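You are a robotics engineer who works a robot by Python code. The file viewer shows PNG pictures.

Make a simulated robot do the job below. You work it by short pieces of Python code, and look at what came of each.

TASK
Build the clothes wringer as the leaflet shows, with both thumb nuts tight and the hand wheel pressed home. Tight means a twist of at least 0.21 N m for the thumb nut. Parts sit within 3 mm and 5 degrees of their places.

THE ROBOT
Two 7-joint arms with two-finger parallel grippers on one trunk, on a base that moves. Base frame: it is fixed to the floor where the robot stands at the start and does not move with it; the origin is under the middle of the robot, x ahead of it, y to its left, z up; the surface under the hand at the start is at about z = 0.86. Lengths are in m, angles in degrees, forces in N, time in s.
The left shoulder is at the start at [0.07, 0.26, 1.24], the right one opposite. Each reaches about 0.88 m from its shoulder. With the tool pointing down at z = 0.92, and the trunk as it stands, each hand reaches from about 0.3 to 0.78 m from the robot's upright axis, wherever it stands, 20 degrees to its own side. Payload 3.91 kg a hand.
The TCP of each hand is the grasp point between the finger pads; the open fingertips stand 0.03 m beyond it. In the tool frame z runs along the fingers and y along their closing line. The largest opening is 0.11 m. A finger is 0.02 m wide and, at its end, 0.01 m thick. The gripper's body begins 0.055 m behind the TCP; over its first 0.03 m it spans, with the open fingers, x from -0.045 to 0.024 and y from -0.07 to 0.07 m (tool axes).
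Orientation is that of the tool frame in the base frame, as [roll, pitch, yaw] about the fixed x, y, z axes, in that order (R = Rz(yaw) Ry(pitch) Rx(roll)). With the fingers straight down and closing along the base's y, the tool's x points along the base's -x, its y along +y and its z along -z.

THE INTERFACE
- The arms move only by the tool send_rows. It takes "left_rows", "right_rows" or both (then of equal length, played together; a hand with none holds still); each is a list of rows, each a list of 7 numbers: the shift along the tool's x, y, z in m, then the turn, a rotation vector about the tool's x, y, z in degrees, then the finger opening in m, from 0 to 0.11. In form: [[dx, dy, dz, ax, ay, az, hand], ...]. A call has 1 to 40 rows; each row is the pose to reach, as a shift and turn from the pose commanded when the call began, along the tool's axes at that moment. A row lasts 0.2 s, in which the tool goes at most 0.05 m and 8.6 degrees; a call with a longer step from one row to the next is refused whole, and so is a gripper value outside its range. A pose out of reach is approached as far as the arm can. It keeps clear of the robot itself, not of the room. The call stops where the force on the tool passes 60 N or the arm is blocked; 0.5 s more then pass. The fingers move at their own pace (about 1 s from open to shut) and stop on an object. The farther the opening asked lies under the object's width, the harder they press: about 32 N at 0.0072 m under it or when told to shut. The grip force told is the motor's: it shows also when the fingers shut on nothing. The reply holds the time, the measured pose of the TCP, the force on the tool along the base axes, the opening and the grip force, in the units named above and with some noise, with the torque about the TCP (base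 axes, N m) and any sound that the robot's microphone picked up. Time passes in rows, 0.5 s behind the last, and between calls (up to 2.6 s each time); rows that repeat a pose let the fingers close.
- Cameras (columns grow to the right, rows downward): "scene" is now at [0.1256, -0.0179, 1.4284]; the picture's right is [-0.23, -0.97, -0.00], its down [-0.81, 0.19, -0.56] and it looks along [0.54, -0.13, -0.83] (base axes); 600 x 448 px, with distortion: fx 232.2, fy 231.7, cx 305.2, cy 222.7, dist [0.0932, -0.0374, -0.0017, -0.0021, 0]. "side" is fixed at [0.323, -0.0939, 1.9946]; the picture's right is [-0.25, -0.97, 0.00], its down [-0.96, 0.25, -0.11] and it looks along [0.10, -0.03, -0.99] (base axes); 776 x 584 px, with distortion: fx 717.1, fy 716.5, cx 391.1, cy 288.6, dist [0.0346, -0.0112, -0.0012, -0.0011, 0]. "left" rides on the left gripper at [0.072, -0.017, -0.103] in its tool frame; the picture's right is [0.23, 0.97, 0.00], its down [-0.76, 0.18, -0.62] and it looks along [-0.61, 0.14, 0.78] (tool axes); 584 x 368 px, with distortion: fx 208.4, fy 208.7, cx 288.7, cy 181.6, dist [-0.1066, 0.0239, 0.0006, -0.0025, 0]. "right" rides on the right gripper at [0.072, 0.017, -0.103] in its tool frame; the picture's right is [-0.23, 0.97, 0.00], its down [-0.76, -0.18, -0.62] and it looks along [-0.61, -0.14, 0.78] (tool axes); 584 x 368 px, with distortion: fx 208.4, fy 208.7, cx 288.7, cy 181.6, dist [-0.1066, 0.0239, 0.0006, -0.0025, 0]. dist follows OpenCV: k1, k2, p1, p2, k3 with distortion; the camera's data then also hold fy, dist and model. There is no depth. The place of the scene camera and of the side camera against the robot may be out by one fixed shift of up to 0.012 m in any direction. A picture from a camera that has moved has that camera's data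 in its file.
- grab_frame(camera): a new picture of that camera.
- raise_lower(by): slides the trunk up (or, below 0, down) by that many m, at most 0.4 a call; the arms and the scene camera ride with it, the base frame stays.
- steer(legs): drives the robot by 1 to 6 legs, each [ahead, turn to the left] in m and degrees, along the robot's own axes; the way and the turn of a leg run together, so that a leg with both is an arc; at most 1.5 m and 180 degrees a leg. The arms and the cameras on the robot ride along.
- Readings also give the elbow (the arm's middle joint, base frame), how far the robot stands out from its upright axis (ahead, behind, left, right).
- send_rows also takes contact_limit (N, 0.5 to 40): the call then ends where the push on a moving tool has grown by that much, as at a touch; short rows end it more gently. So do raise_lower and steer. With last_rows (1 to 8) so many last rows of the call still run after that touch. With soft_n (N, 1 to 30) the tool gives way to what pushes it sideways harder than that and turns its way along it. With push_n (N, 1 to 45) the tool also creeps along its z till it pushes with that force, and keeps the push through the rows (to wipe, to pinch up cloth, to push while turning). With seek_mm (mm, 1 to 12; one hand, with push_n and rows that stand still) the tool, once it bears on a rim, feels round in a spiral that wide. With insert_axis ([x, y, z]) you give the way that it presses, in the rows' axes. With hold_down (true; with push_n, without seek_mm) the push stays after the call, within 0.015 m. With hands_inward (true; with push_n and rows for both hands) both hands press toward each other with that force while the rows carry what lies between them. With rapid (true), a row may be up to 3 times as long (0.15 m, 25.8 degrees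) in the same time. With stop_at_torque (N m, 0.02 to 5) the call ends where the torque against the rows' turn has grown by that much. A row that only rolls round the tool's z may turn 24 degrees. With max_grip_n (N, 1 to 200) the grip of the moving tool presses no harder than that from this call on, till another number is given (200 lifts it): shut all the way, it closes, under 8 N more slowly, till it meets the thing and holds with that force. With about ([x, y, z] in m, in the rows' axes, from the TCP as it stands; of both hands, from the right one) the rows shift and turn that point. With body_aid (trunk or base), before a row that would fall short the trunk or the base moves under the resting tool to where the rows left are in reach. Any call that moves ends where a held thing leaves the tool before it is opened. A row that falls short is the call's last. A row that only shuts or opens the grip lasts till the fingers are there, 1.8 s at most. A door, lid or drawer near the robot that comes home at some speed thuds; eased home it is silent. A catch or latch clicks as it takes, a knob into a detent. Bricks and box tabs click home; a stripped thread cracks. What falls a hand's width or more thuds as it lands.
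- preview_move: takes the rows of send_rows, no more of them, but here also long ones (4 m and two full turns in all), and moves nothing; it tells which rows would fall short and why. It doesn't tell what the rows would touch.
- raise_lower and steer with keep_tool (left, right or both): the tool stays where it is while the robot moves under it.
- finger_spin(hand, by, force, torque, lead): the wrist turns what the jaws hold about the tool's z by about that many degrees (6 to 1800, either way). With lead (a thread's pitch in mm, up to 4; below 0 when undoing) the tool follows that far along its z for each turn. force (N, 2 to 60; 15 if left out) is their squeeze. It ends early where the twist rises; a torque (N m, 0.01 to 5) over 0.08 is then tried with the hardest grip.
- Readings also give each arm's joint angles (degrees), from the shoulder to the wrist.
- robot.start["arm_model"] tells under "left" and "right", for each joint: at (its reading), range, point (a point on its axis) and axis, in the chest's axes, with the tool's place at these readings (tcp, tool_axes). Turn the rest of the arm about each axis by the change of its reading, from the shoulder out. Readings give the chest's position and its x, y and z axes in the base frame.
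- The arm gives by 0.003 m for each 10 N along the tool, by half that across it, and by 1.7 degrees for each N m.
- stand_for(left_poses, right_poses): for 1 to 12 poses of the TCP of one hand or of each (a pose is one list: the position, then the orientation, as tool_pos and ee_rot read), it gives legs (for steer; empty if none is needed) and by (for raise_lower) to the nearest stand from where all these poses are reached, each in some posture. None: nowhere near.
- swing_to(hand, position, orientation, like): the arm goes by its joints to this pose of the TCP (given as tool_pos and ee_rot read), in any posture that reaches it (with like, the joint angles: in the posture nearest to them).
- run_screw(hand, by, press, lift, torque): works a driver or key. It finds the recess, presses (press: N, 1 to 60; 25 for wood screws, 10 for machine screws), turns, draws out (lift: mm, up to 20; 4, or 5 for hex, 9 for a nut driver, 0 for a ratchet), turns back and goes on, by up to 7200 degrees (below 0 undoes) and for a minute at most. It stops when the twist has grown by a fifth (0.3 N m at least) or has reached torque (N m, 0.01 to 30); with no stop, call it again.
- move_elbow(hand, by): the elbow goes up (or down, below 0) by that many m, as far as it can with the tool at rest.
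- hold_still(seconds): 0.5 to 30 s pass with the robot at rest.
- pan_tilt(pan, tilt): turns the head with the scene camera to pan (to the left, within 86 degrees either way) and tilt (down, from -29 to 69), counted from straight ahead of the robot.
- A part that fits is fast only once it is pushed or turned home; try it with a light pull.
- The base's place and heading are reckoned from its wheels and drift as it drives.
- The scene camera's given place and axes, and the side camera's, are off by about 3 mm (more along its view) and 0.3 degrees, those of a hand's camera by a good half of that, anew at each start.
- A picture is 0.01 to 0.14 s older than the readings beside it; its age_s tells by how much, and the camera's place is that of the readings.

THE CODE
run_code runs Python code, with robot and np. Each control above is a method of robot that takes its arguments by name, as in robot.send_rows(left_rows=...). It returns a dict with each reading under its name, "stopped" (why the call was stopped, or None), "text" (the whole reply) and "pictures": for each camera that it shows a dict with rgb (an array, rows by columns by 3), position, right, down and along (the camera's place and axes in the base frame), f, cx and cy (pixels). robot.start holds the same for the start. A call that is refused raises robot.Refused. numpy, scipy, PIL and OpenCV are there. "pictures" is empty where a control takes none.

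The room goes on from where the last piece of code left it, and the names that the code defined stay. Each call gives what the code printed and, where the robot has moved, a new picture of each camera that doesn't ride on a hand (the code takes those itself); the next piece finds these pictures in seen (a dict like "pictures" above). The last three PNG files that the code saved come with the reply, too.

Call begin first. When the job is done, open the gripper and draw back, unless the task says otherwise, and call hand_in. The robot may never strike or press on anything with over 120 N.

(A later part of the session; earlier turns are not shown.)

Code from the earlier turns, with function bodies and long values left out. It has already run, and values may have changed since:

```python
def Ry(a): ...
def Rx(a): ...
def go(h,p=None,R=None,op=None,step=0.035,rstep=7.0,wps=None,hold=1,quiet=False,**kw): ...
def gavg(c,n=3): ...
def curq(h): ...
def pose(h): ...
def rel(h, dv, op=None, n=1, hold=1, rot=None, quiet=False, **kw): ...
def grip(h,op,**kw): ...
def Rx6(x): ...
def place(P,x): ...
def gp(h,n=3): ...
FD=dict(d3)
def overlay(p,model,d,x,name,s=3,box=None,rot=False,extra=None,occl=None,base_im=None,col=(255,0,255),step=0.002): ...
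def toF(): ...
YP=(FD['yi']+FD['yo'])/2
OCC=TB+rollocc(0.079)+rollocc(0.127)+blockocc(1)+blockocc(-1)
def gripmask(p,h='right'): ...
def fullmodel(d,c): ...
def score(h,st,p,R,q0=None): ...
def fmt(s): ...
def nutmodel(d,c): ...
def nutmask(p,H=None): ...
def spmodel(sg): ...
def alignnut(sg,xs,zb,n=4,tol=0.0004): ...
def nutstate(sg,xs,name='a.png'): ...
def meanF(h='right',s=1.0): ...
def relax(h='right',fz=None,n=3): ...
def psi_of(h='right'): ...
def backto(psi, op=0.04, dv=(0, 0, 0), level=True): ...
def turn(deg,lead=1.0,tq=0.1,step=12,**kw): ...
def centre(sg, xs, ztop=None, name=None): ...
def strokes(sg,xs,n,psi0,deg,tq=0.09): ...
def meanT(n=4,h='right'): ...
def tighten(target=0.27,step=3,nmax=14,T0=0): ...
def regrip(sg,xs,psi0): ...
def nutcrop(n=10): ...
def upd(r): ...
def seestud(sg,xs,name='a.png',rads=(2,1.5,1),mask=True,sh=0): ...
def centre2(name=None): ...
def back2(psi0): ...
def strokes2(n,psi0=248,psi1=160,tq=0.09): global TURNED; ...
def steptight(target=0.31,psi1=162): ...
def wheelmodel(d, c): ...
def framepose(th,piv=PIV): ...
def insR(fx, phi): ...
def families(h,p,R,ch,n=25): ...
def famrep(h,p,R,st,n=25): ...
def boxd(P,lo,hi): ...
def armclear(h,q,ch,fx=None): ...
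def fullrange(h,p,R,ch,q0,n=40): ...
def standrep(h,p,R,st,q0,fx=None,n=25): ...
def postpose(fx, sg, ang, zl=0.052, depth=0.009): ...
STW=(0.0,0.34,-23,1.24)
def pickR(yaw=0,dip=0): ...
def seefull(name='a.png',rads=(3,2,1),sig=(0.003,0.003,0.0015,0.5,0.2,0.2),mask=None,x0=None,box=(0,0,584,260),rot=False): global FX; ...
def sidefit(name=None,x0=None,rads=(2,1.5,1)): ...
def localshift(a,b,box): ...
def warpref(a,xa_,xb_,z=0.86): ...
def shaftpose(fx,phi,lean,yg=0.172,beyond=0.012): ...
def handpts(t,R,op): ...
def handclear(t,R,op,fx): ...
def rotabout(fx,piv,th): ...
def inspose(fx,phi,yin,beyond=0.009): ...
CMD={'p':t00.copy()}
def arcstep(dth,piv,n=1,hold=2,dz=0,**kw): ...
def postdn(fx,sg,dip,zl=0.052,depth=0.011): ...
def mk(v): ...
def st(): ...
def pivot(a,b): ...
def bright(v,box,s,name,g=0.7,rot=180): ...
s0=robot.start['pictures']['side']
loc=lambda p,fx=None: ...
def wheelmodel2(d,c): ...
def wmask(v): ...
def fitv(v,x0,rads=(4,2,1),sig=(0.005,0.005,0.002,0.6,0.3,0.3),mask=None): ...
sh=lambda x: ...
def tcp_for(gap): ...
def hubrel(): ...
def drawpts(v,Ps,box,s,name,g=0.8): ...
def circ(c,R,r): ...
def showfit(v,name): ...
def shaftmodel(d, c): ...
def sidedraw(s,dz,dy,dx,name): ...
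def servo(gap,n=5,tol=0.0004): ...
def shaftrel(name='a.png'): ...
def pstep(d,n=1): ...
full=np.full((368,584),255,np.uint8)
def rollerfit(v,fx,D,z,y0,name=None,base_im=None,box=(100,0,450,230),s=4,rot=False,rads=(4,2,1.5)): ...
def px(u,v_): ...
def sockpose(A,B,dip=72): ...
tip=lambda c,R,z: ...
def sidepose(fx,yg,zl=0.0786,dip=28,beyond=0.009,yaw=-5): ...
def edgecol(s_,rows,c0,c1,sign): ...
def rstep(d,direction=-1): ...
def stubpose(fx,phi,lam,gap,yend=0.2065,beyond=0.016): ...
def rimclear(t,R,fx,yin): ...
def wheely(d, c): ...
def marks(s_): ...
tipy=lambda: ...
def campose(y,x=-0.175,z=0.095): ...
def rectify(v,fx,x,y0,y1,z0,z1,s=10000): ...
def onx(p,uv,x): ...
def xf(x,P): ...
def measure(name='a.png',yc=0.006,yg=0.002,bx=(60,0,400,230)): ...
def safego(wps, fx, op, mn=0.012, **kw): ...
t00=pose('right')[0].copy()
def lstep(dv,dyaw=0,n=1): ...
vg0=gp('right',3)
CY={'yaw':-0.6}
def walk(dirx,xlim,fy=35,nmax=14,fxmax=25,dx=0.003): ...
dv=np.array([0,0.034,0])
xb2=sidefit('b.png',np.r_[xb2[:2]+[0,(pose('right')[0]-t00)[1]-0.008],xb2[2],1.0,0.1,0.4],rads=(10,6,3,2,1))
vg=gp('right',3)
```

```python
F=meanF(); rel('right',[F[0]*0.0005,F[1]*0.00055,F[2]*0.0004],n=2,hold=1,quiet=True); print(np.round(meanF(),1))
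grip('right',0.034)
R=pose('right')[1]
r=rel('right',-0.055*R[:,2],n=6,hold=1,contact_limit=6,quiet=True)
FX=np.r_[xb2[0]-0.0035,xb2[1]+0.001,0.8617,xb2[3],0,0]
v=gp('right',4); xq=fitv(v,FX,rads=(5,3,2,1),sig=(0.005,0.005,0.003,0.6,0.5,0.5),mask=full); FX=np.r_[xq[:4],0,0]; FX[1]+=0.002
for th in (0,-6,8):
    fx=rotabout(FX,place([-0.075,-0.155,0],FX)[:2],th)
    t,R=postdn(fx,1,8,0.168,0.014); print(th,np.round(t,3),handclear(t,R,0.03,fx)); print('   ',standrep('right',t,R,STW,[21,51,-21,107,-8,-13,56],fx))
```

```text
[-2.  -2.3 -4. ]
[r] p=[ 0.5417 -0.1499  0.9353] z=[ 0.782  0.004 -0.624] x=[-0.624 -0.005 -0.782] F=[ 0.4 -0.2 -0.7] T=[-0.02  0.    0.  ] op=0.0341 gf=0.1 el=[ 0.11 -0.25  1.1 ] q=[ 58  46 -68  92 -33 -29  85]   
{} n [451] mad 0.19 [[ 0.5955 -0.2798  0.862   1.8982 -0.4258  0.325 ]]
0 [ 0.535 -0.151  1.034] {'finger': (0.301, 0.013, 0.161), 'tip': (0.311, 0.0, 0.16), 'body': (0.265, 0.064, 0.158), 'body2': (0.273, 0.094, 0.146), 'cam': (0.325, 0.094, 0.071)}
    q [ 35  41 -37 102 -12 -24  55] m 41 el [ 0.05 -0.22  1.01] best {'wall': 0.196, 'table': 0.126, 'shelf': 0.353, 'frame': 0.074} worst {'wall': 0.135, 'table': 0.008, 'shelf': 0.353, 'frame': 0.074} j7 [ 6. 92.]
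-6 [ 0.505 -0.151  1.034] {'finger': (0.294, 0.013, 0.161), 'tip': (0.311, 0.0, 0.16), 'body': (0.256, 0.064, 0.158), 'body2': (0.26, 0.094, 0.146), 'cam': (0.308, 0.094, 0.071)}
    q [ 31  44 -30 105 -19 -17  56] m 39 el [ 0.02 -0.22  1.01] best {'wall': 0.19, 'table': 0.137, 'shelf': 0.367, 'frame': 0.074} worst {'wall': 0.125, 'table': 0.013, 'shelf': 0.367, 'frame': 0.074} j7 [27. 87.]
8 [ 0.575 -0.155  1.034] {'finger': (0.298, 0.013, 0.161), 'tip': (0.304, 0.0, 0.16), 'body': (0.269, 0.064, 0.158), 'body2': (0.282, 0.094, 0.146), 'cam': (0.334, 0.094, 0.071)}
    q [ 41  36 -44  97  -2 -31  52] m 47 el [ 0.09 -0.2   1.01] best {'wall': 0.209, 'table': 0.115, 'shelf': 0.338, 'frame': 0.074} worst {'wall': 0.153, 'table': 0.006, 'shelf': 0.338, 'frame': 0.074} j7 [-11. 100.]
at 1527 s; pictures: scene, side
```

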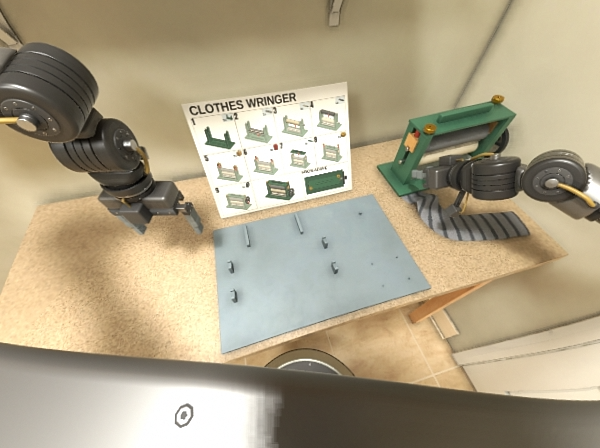

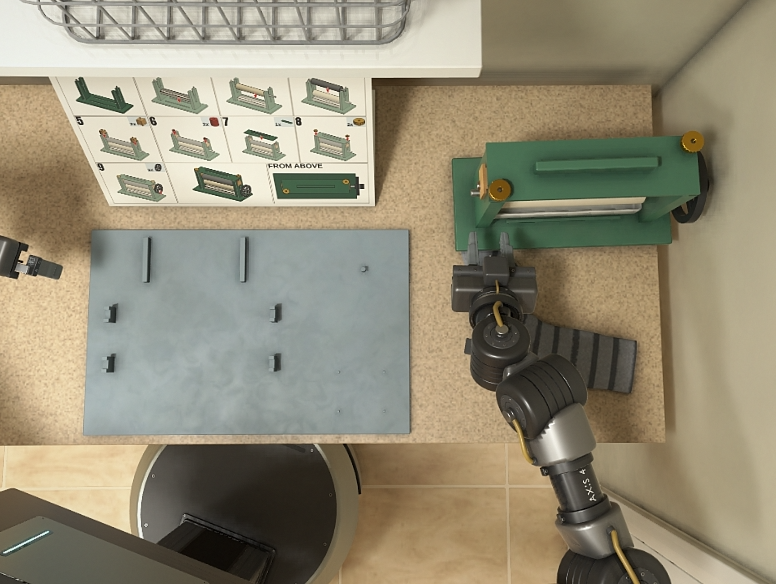

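```python
t,R=postdn(FX,1,8,0.168,0.013)
r=safego([(t-0.05*R[:,2],R)],FX,0.032,step=0.015,hold=3); assert not r['stopped']
v=gp('right',4); xq=fitv(v,FX,rads=(4,2,1),sig=(0.003,0.003,0.003,0.3,0.3,0.3),mask=full)
bx=(120,0,440,230); overlay(v,fullmodel,FD,xq,'a.png',4,box=bx,rot=True,occl=OCC,step=0.003)
print('post top by this view',np.round(place([-0.04,YP,0.168],xq),4),'by FX',np.round(place([-0.04,YP,0.168],FX),4))
```

```text
[r] p=[ 0.4847 -0.1515  1.0392] z=[ 0.989  0.032 -0.144] x=[-0.144  0.001 -0.99 ] F=[-0.2 -0.1  0.3] T=[-0.04 -0.01 -0.02] op=0.0317 gf=0.2 el=[ 0.01 -0.27  1.09] q=[ 43  59 -62 112   7 -24  66]   
{} n [561] mad 0.18 [[ 0.5955 -0.2797  0.8604  1.8246 -0.2878  0.2998]]
post top by this view [ 0.5522 -0.151   1.0279] by FX [ 0.5512 -0.15    1.03  ]
at 1528 s; pictures: scene, side, a.png
```

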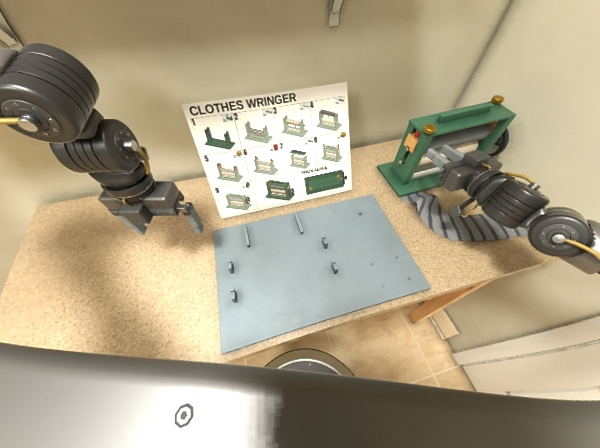

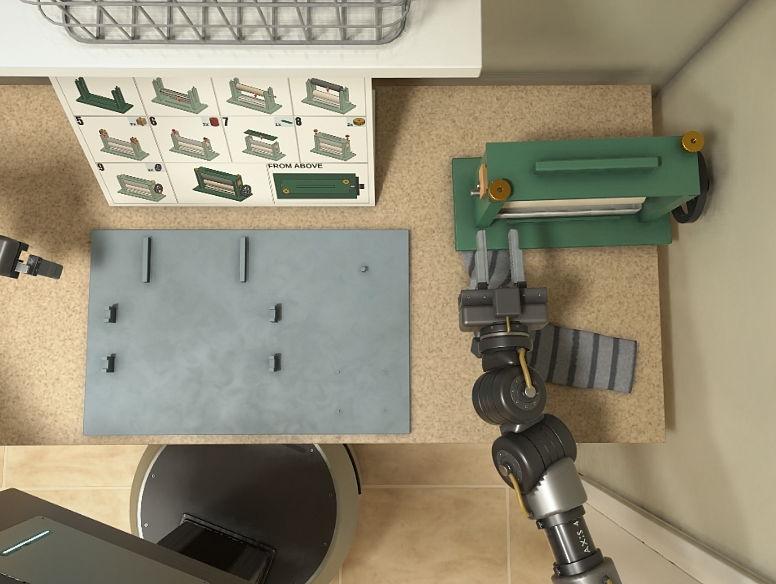

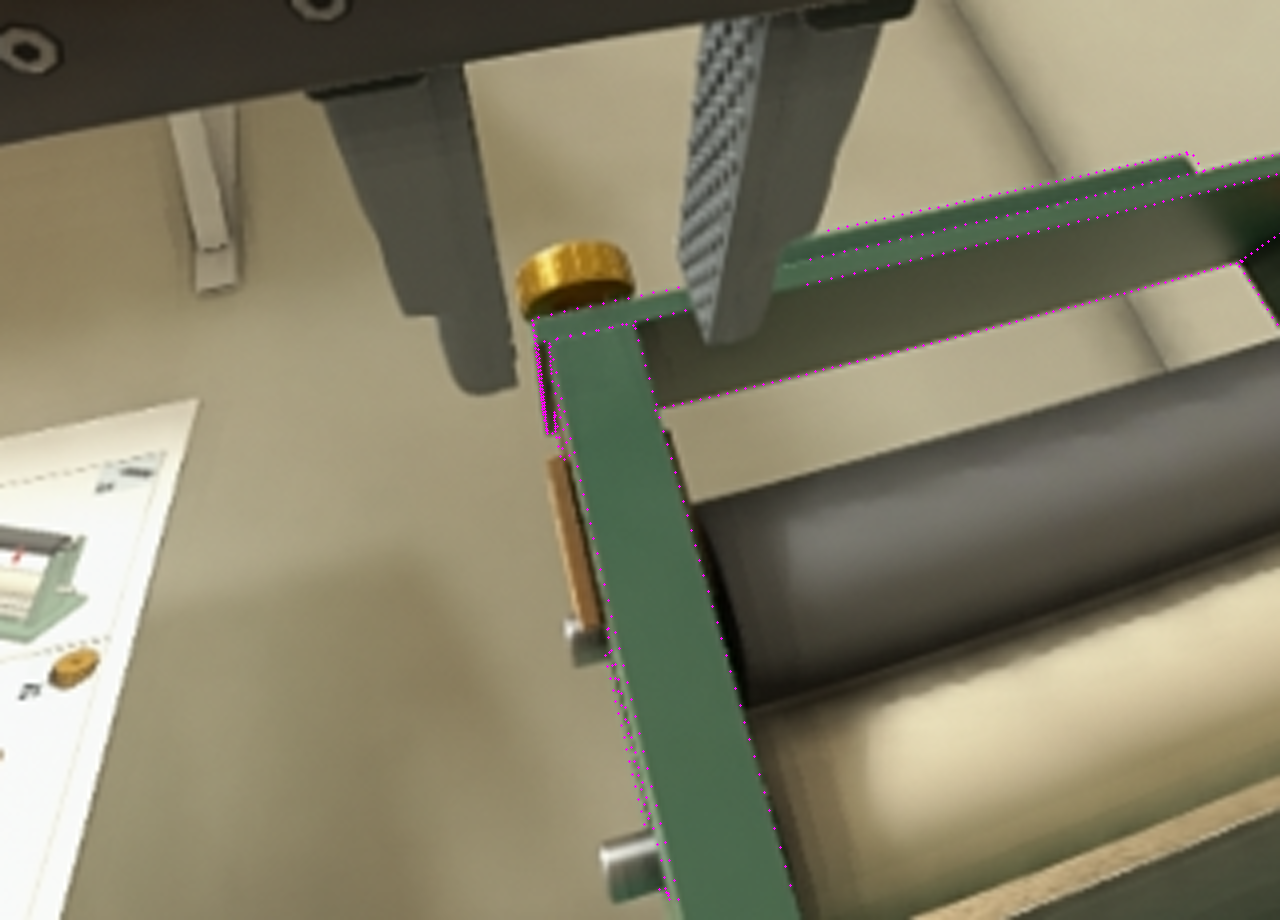

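```python
t=t+np.array([0.0008,-0.0005,-0.002])
r=go('right',t,R,op=0.032,step=0.005,contact_limit=4,hold=2); assert not r['stopped']
grip('right',0.0); print(np.round(meanF(),1))
vg0=gp('right',4); bright(vg0,(180,100,460,330),4,'a.png',0.7,180)
t00=pose('right')[0].copy(); CMD['p']=t00.copy(); SA=gavg('side',3)
FRp=place([-0.075,-0.155,0],FX)[:2]
def tipinfo():
    s_=gavg('side',2); print('   nutR',localshift(SA,s_,(678,127,708,155)),'baseBL',localshift(SA,s_,(446,150,472,172)),'baseFR',localshift(SA,s_,(650,232,680,252)))
for i in range(5):
    arcstep(-0.6,FRp); F=st(); tipinfo()
    if F[0]>25 or (t00-pose('right')[0])[0]>0.008: break
```

```text
[r] p=[ 0.5348 -0.1516  1.034 ] z=[ 0.99   0.034 -0.139] x=[-0.139 -0.006 -0.99 ] F=[ 0.5  0.3 -0.4] T=[ 0.01 -0.02  0.04] op=0.0317 gf=0.1 el=[ 0.05 -0.25  1.08] q=[ 46  52 -61 103   4 -22  65]   
[r] p=[ 0.5351 -0.152   1.0337] z=[ 0.989  0.034 -0.141] x=[-0.141 -0.006 -0.99 ] F=[-0.4  0.2  0.8] T=[-0.    0.01  0.02] op=0.0202 gf=32.1 el=[ 0.05 -0.25  1.08] q=[ 46  52 -61 103   4 -22  65]   
[-0.4 -0.6  0.3]
F [ 4.8 -1.4  1.2] T [-0.    0.01 -0.23] dp [-0.7 -0.3 -0.1] cmd [-3.   0.1  0. ] op 0.0202
   nutR [0.07 0.15] baseBL [0.02 0.41] baseFR [ 0.06 -0.  ]
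F [ 8.9 -1.5  0.6] T [-0.02 -0.01 -0.49] dp [-1.2 -1.2  0.2] cmd [-5.9  0.1  0. ] op 0.0202
   nutR [0.15 0.27] baseBL [0.   0.37] baseFR [0.03 0.  ]
F [13.6 -2.2  1.3] T [-0.03  0.   -0.61] dp [-1.5 -1.3  0.1] cmd [-8.9  0.2  0. ] op 0.0202
   nutR [0.17 0.5 ] baseBL [0.01 0.4 ] baseFR [ 0.03 -0.01]
F [16.6 -3.6  1.2] T [-0.01 -0.11 -0.52] dp [-4.2 -1.5 -0.4] cmd [-11.9   0.1   0. ] op 0.0201
   nutR [0.56 1.03] baseBL [-0.05  1.36] baseFR [0.17 0.07]
F [22.  -3.1  3.8] T [-0.01 -0.01 -0.57] dp [-4.6 -1.8 -0.4] cmd [-14.8   0.1   0. ] op 0.02
   nutR [0.56 1.03] baseBL [-0.08  1.46] baseFR [0.18 0.06]
at 1540 s; pictures: scene, side, a.png
```

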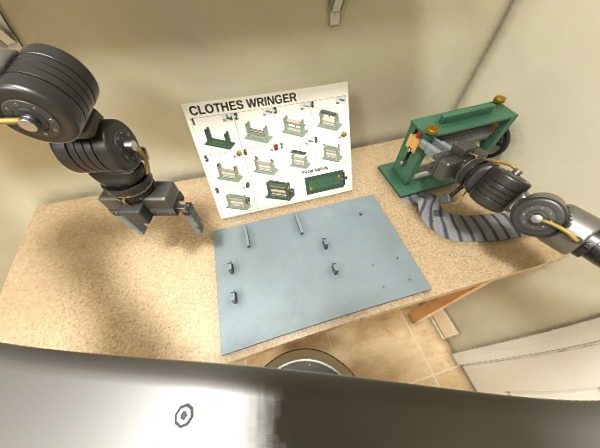

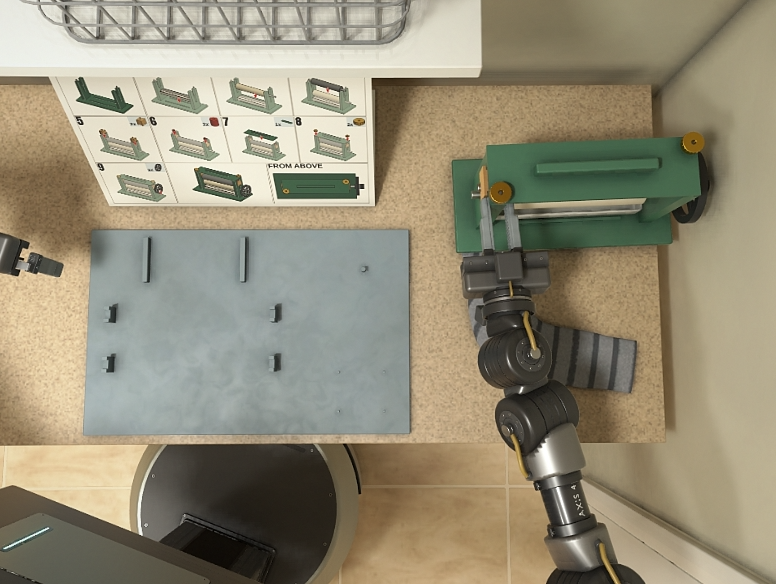

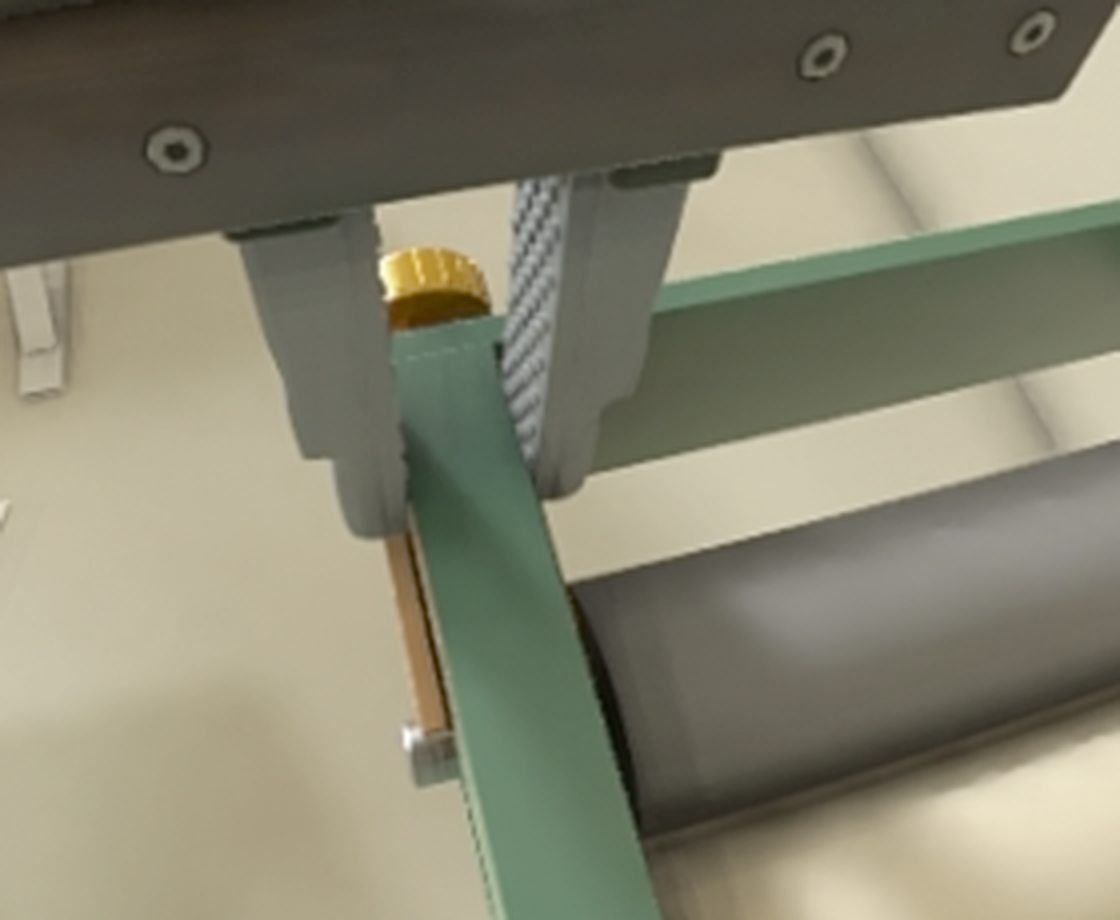

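```python
for i in range(8):
    F,r=lstep([-0.002,0.0003,0],0); tipinfo()
    if F[0]>28 or (t00-pose('right')[0])[0]>0.012: break
vg=gp('right',3); print('slip px',localshift(vg0,vg,(268,150,305,185)))
xb3=sidefit(None,xb2,rads=(8,4,2,1)); print(np.round(xb3,4),np.round(xb2,4))
```

```text
F [24.3 -3.4  3.1] T [-0.01 -0.04 -0.58] dp [-4.6 -1.8 -0.5] cmd [-16.8   0.4   0. ] op 0.02
   nutR [0.61 1.05] baseBL [-0.08  1.44] baseFR [0.16 0.1 ]
F [29.2 -5.5  3.1] T [ 0.06 -0.1  -0.57] dp [-3.3 -0.7  0. ] cmd [-18.8   0.7   0. ] op 0.02
   nutR [0.46 1.08] baseBL [-0.   1.5] baseFR [0.2  0.09]
slip px [-0.06 -0.11]
[ 0.5975 -0.281   0.859   2.1663  0.1209  0.4134] [ 0.5999 -0.2814  0.8589  1.7525  0.1065  0.4185]
at 1542 s; pictures: scene, side
```

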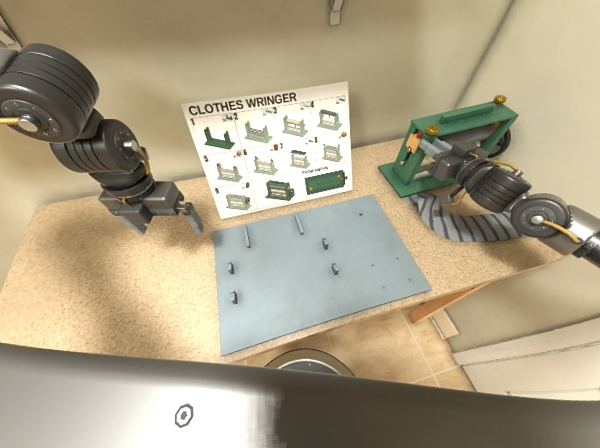

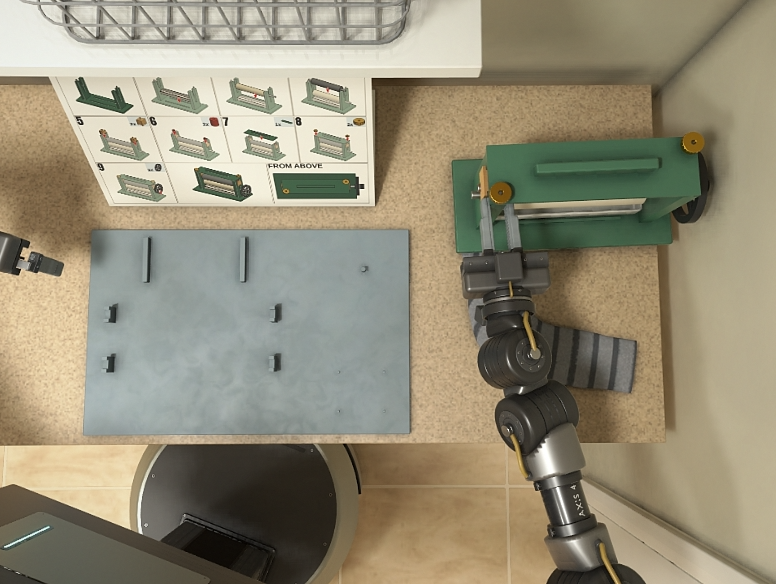

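```python
for i in range(6):
    F,r=lstep([-0.0018,0.0,0],0); tipinfo()
    if r['stopped'] or F[0]>37 or (t00-pose('right')[0])[0]>0.009: break
vg=gp('right',3); print('slip px',localshift(vg0,vg,(268,150,305,185))); bright(vg,(180,100,460,330),4,'a.png',0.7,180)
xb3=sidefit(None,xb2,rads=(8,4,2,1)); print(np.round(xb3,4),np.round(xb2,4))
```

```text
F [30.1 -5.4  1.6] T [ 0.02 -0.03 -0.54] dp [-5.4 -1.9  0.4] cmd [-20.6   0.7   0. ] op 0.02
   nutR [0.48 1.11] baseBL [-0.05  1.51] baseFR [0.16 0.08]
F [29.9 -4.6  1.6] T [ 0.02 -0.07 -0.47] dp [-5.7 -1.2 -0.8] cmd [-22.4   0.7   0. ] op 0.0201
   nutR [0.43 1.12] baseBL [-0.06  1.51] baseFR [0.17 0.06]
F [28.8 -5.1  0.9] T [-0.01 -0.04 -0.41] dp [-9.4 -2.6 -0.5] cmd [-24.2   0.7   0. ] op 0.0198
   nutR [0.45 1.11] baseBL [-0.07  1.51] baseFR [0.17 0.09]
slip px [ 0.8  -1.26]
[ 0.5974 -0.281   0.859   2.2047  0.1222  0.422 ] [ 0.5999 -0.2814  0.8589  1.7525  0.1065  0.4185]
at 1546 s; pictures: scene, side, a.png
```

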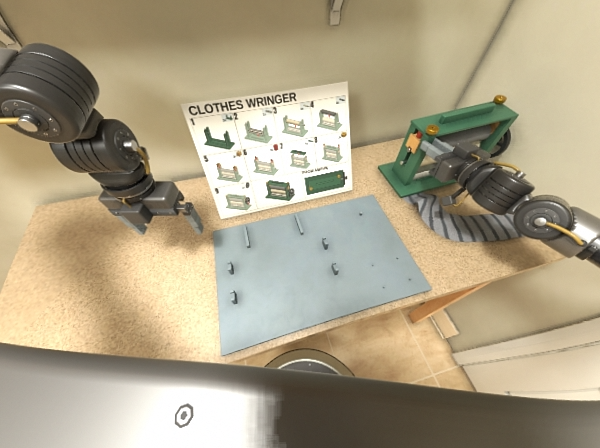

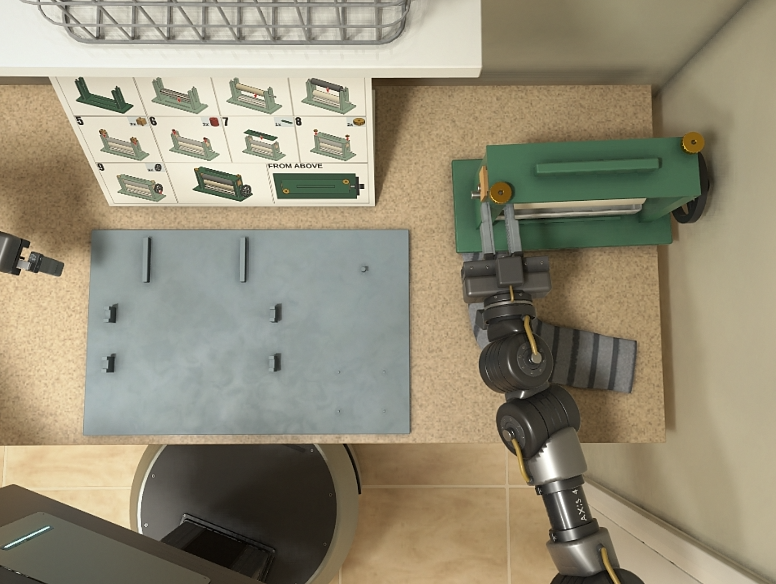

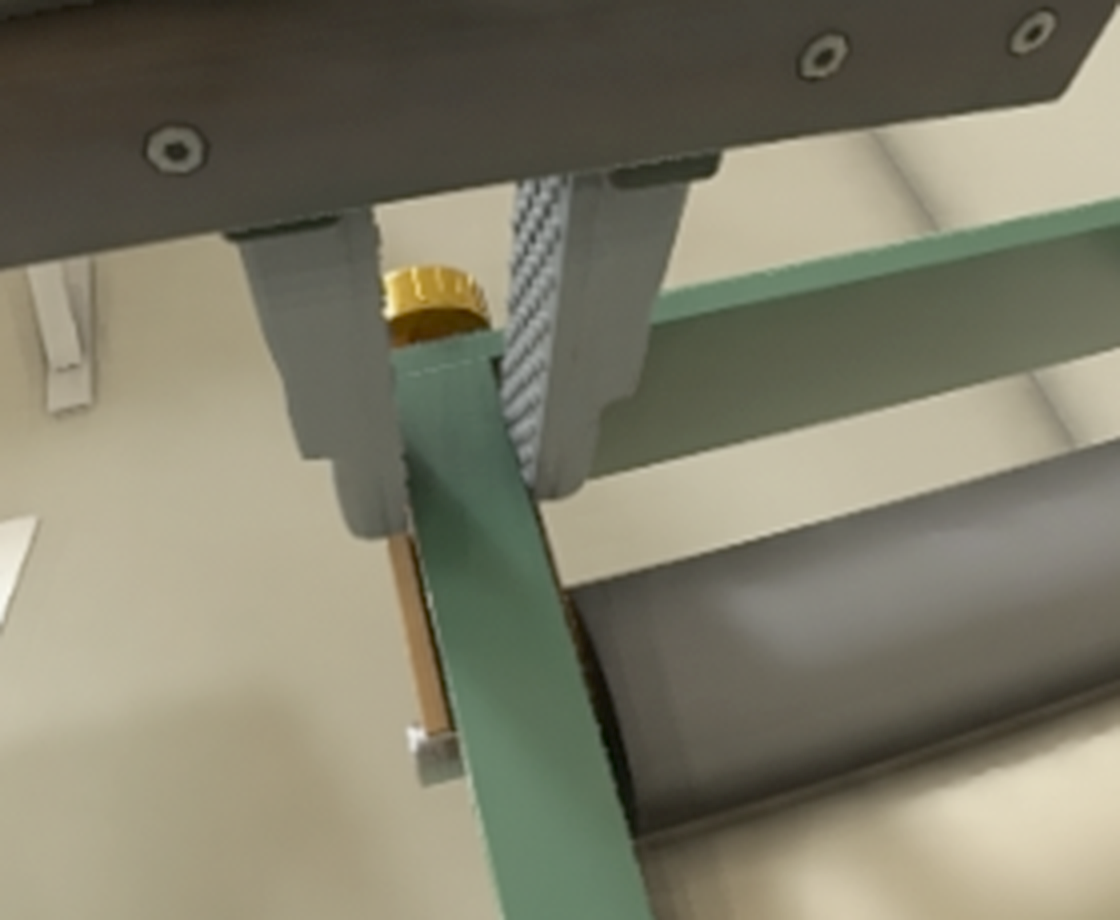

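```python
F,r=lstep([0.012,-0.002,0],-2.0,n=4)
F,r=lstep([max(0,F[0]-1)*0.0005,F[1]*0.0005,0],0)
grip('right',0.034)
R=pose('right')[1]
r=rel('right',-0.06*R[:,2],n=6,hold=1,contact_limit=6,quiet=True)
xb3=sidefit(None,xb2,rads=(8,4,2,1)); print(np.round(xb3,4))
FX=np.r_[xb3[0]-0.004,xb3[1]+0.002,0.8612,xb3[3],0,0]
def hookR(fx,fwd,side,camright=True):
    # fingers down, closing along the frame's x; leaning 'fwd' toward +x and 'side' toward -y
    z=np.array([0,0,-1.]); x=np.array([0,-1.,0]) if camright else np.array([0,1.,0]); R=np.c_[x,np.cross(z,x),z]
    return Rx6(fx)@Ry(-fwd)@Rx(-side)@R
def hookpose(fx,fwd,side,camright=True,y=0.09,gap=0.0,deep=0.016):
    R=hookR(fx,fwd,side,camright); n=R[:,1]*np.sign(R[:,1]@Rx6(fx)[:,0]); c=place([0.041,y,0.1925],fx)
    return c+gap*n-0.055*n-(0.03-deep)*R[:,2],R
q0=curq('right')
for camright,qs in ((True,[80,45,-90,70,-70,-15,10]),(False,[80,45,-90,70,-70,-15,165])):
  for fwd,side in ((0,0),(10,0),(0,20),(10,20),(10,35),(18,20)):
    t,R=hookpose(FX,fwd,side,camright); print(camright,fwd,side,np.round(R[:,2],2),np.round(t,3),standrep('right',t,R,(0.0046,0.3504,-20.9,1.245),qs,FX,n=12))
```

```text
F [ 5.6 -1.3 -0. ] T [-0.01  0.03 -0.02] dp [-8.9 -0.3  0.3] cmd [-12.2  -1.3   0. ] op 0.0199
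F [ 3.4  0.9 -0.2] T [-0.05  0.07 -0.17] dp [-8.7 -1.9  0.7] cmd [-9.9 -2.   0. ] op 0.0199
[r] p=[ 0.526  -0.1545  1.0355] z=[ 0.988  0.056 -0.143] x=[-0.142 -0.007 -0.99 ] F=[ 0.2 -1.   0.1] T=[0.   0.   0.01] op=0.0338 gf=0.1 el=[ 0.04 -0.26  1.09] q=[ 47  54 -63 104   4 -20  66]   
[ 0.5989 -0.2819  0.8589  2.214   0.1175  0.434 ]
True 0 0 [ 0.  0. -1.] [ 0.577 -0.191  1.068] None
True 10 0 [ 0.17  0.01 -0.98] [ 0.576 -0.191  1.058] q [ 105   14 -129   40  -66   35    9] m 17 el [ 0.29 -0.11  1.33] best {'wall': 0.241, 'table': 0.256, 'shelf': 0.075, 'frame': 0.04} worst {'wall': 0.241, 'table': 0.256, 'shelf': 0.069, 'frame': 0.04} j7 [-13.  25.]
True 0 20 [ 0.01 -0.34 -0.94] [ 0.577 -0.186  1.067] q [ 103   -2 -145   27  -76   35    5] m 2 el [ 0.34 -0.02  1.3 ] best {'wall': 0.29, 'table': 0.26, 'shelf': 0.065, 'frame': 0.044} worst {'wall': 0.29, 'table': 0.26, 'shelf': 0.065, 'frame': 0.044} j7 [1. 5.]
True 10 20 [ 0.18 -0.34 -0.93] [ 0.576 -0.186  1.057] q [ 107   13 -125   54  -71    9   20] m 13 el [ 0.29 -0.1   1.34] best {'wall': 0.289, 'table': 0.249, 'shelf': 0.067, 'frame': 0.033} worst {'wall': 0.289, 'table': 0.249, 'shelf': 0.059, 'frame': 0.033} j7 [10. 33.]
True 10 35 [ 0.16 -0.57 -0.81] [ 0.576 -0.183  1.055] q [ 106    8 -129   58  -75   -3   29] m 9 el [ 0.31 -0.07  1.33] best {'wall': 0.318, 'table': 0.234, 'shelf': 0.088, 'frame': 0.02} worst {'wall': 0.318, 'table': 0.234, 'shelf': 0.081, 'frame': 0.02} j7 [23. 37.]
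True 18 20 [ 0.3  -0.33 -0.89] [ 0.576 -0.186  1.049] q [ 106   20 -119   66  -67   -2   26] m 17 el [ 0.27 -0.14  1.33] best {'wall': 0.27, 'table': 0.238, 'shelf': 0.09, 'frame': 0.022} worst {'wall': 0.256, 'table': 0.238, 'shelf': 0.086, 'frame': 0.022} j7 [14. 41.]
False 0 0 [ 0.  0. -1.] [ 0.577 -0.191  1.068] None
False 10 0 [ 0.17  0.01 -0.98] [ 0.576 -0.191  1.058] q [  99   10 -113   20  -81   25  169] m 2 el [ 0.31 -0.08  1.3 ] best {'wall': 0.241, 'table': 0.256, 'shelf': 0.07, 'frame': 0.04} worst {'wall': 0.241, 'table': 0.256, 'shelf': 0.069, 'frame': 0.04} j7 [167. 169.]
False 0 20 [ 0.01 -0.34 -0.94] [ 0.577 -0.186  1.067] None
False 10 20 [ 0.18 -0.34 -0.93] [ 0.576 -0.186  1.057] None
False 10 35 [ 0.16 -0.57 -0.81] [ 0.576 -0.183  1.055] None
False 18 20 [ 0.3  -0.33 -0.89] [ 0.576 -0.186  1.049] None
at 1553 s; pictures: scene, side
```

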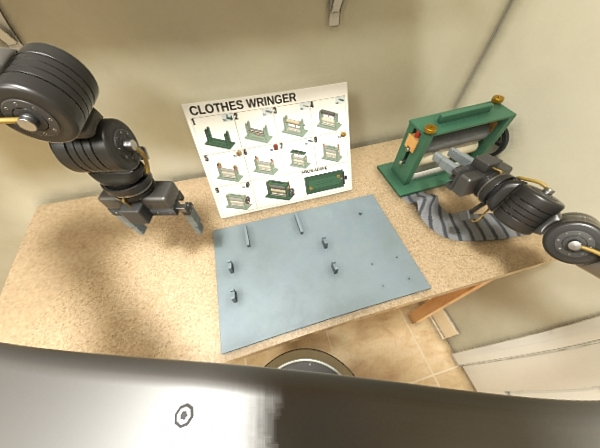

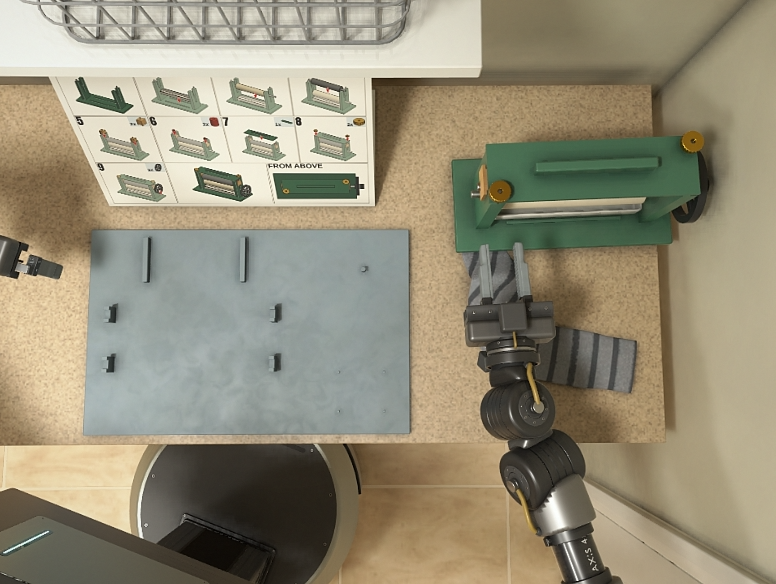

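```python
import inspect
names=['safego','sgo','go','rel','grip','meanF','relax','arcstep','lstep','postdn','hookpose','hookR','sidepose','stubpose','rstep','measure','sidefit','handclear','armclear','bright','gp','gavg','rep','pivot','rotabout','marks','edgecol']
r=robot.grab_frame(camera='side')
print(r['text'][:1500])
from PIL import Image
Image.fromarray(r['pictures']['side']['rgb']).save('side_now.png')
r2=robot.grab_frame(camera='scene')
Image.fromarray(r2['pictures']['scene']['rgb']).save('scene_now.png')
r3=robot.grab_frame(camera='right')
Image.fromarray(r3['pictures']['right']['rgb']).save('right_now.png')
```

```text
sgo (h, p=None, R=None, wps=None, **kw)
go (h, p=None, R=None, op=None, step=0.035, rstep=7.0, wps=None, hold=1, quiet=False, **kw)
rel (h, dv, op=None, n=1, hold=1, rot=None, quiet=False, **kw)
grip (h, op, **kw)
meanF (h='right', s=1.0)
relax (h='right', fz=None, n=3)
arcstep (dth, piv, n=1, hold=2, dz=0, **kw)
lstep (dv, dyaw=0, n=1)
postdn (fx, sg, dip, zl=0.052, depth=0.011)
hookpose (fx, fwd, side, camright=True, y=0.09, gap=0.0, deep=0.016)
hookR (fx, fwd, side, camright=True)
sidepose (fx, yg, zl=0.0786, dip=28, beyond=0.009, yaw=-5)
stubpose (fx, phi, lam, gap, yend=0.2065, beyond=0.016)
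rstep (d, direction=-1)
measure (name='a.png', yc=0.006, yg=0.002, bx=(60, 0, 400, 230))
sidefit (name=None, x0=None, rads=(2, 1.5, 1))
handclear (t, R, op, fx)
armclear (h, q, ch, fx=None)
bright (v, box, s, name, g=0.7, rot=180)
gp (h, n=3)
gavg (c, n=3)
rep (h, r=None)
pivot (a, b)
rotabout (fx, piv, th)
marks (s_)
edgecol (s_, rows, c0, c1, sign)
taken
at 1553 s; pictures: side_now.png, scene_now.png, right_now.png
```

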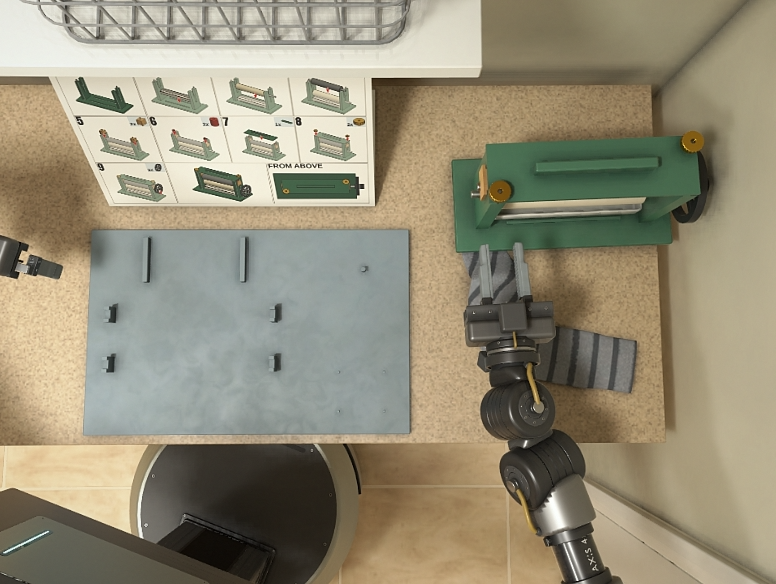

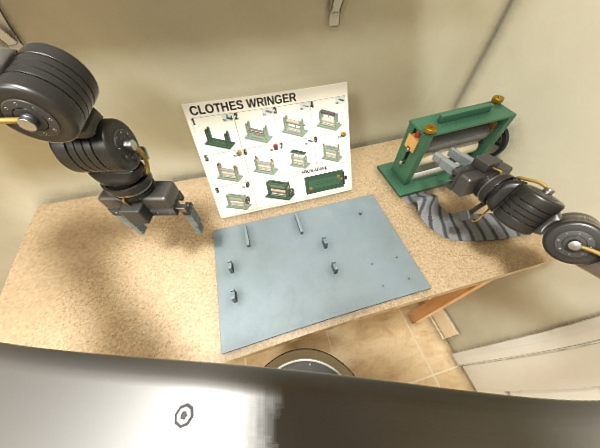

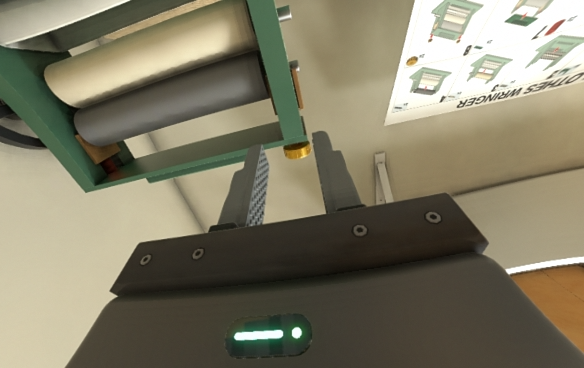

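```python
names=['sgo','go','rel','grip','meanF','relax','arcstep','lstep','st','postdn','hookpose','hookR','sidepose','stubpose','rstep','measure','sidefit','handclear','armclear','bright','gp','gavg','rep','pivot','rotabout','marks','edgecol','pickR','insR','rimclear','cl','drive','standrep','reloc','walk','upd','pose','force','rollerfit','fitv']
names=['sgo','go','rel','grip','meanF','relax','arcstep','lstep','st','postdn']
p=gavg('side',5)
bright(p,(430,110,730,400),4,'a.png',0.8,0)
bright(p,(80,70,390,215),4,'b.png',1.0,0)
bright(s0 if 'rgb' in s0 else s0['side'],(430,110,730,400),4,'c.png',0.8,0)
```

```text
at 1553 s; pictures: a.png, b.png, c.png
```

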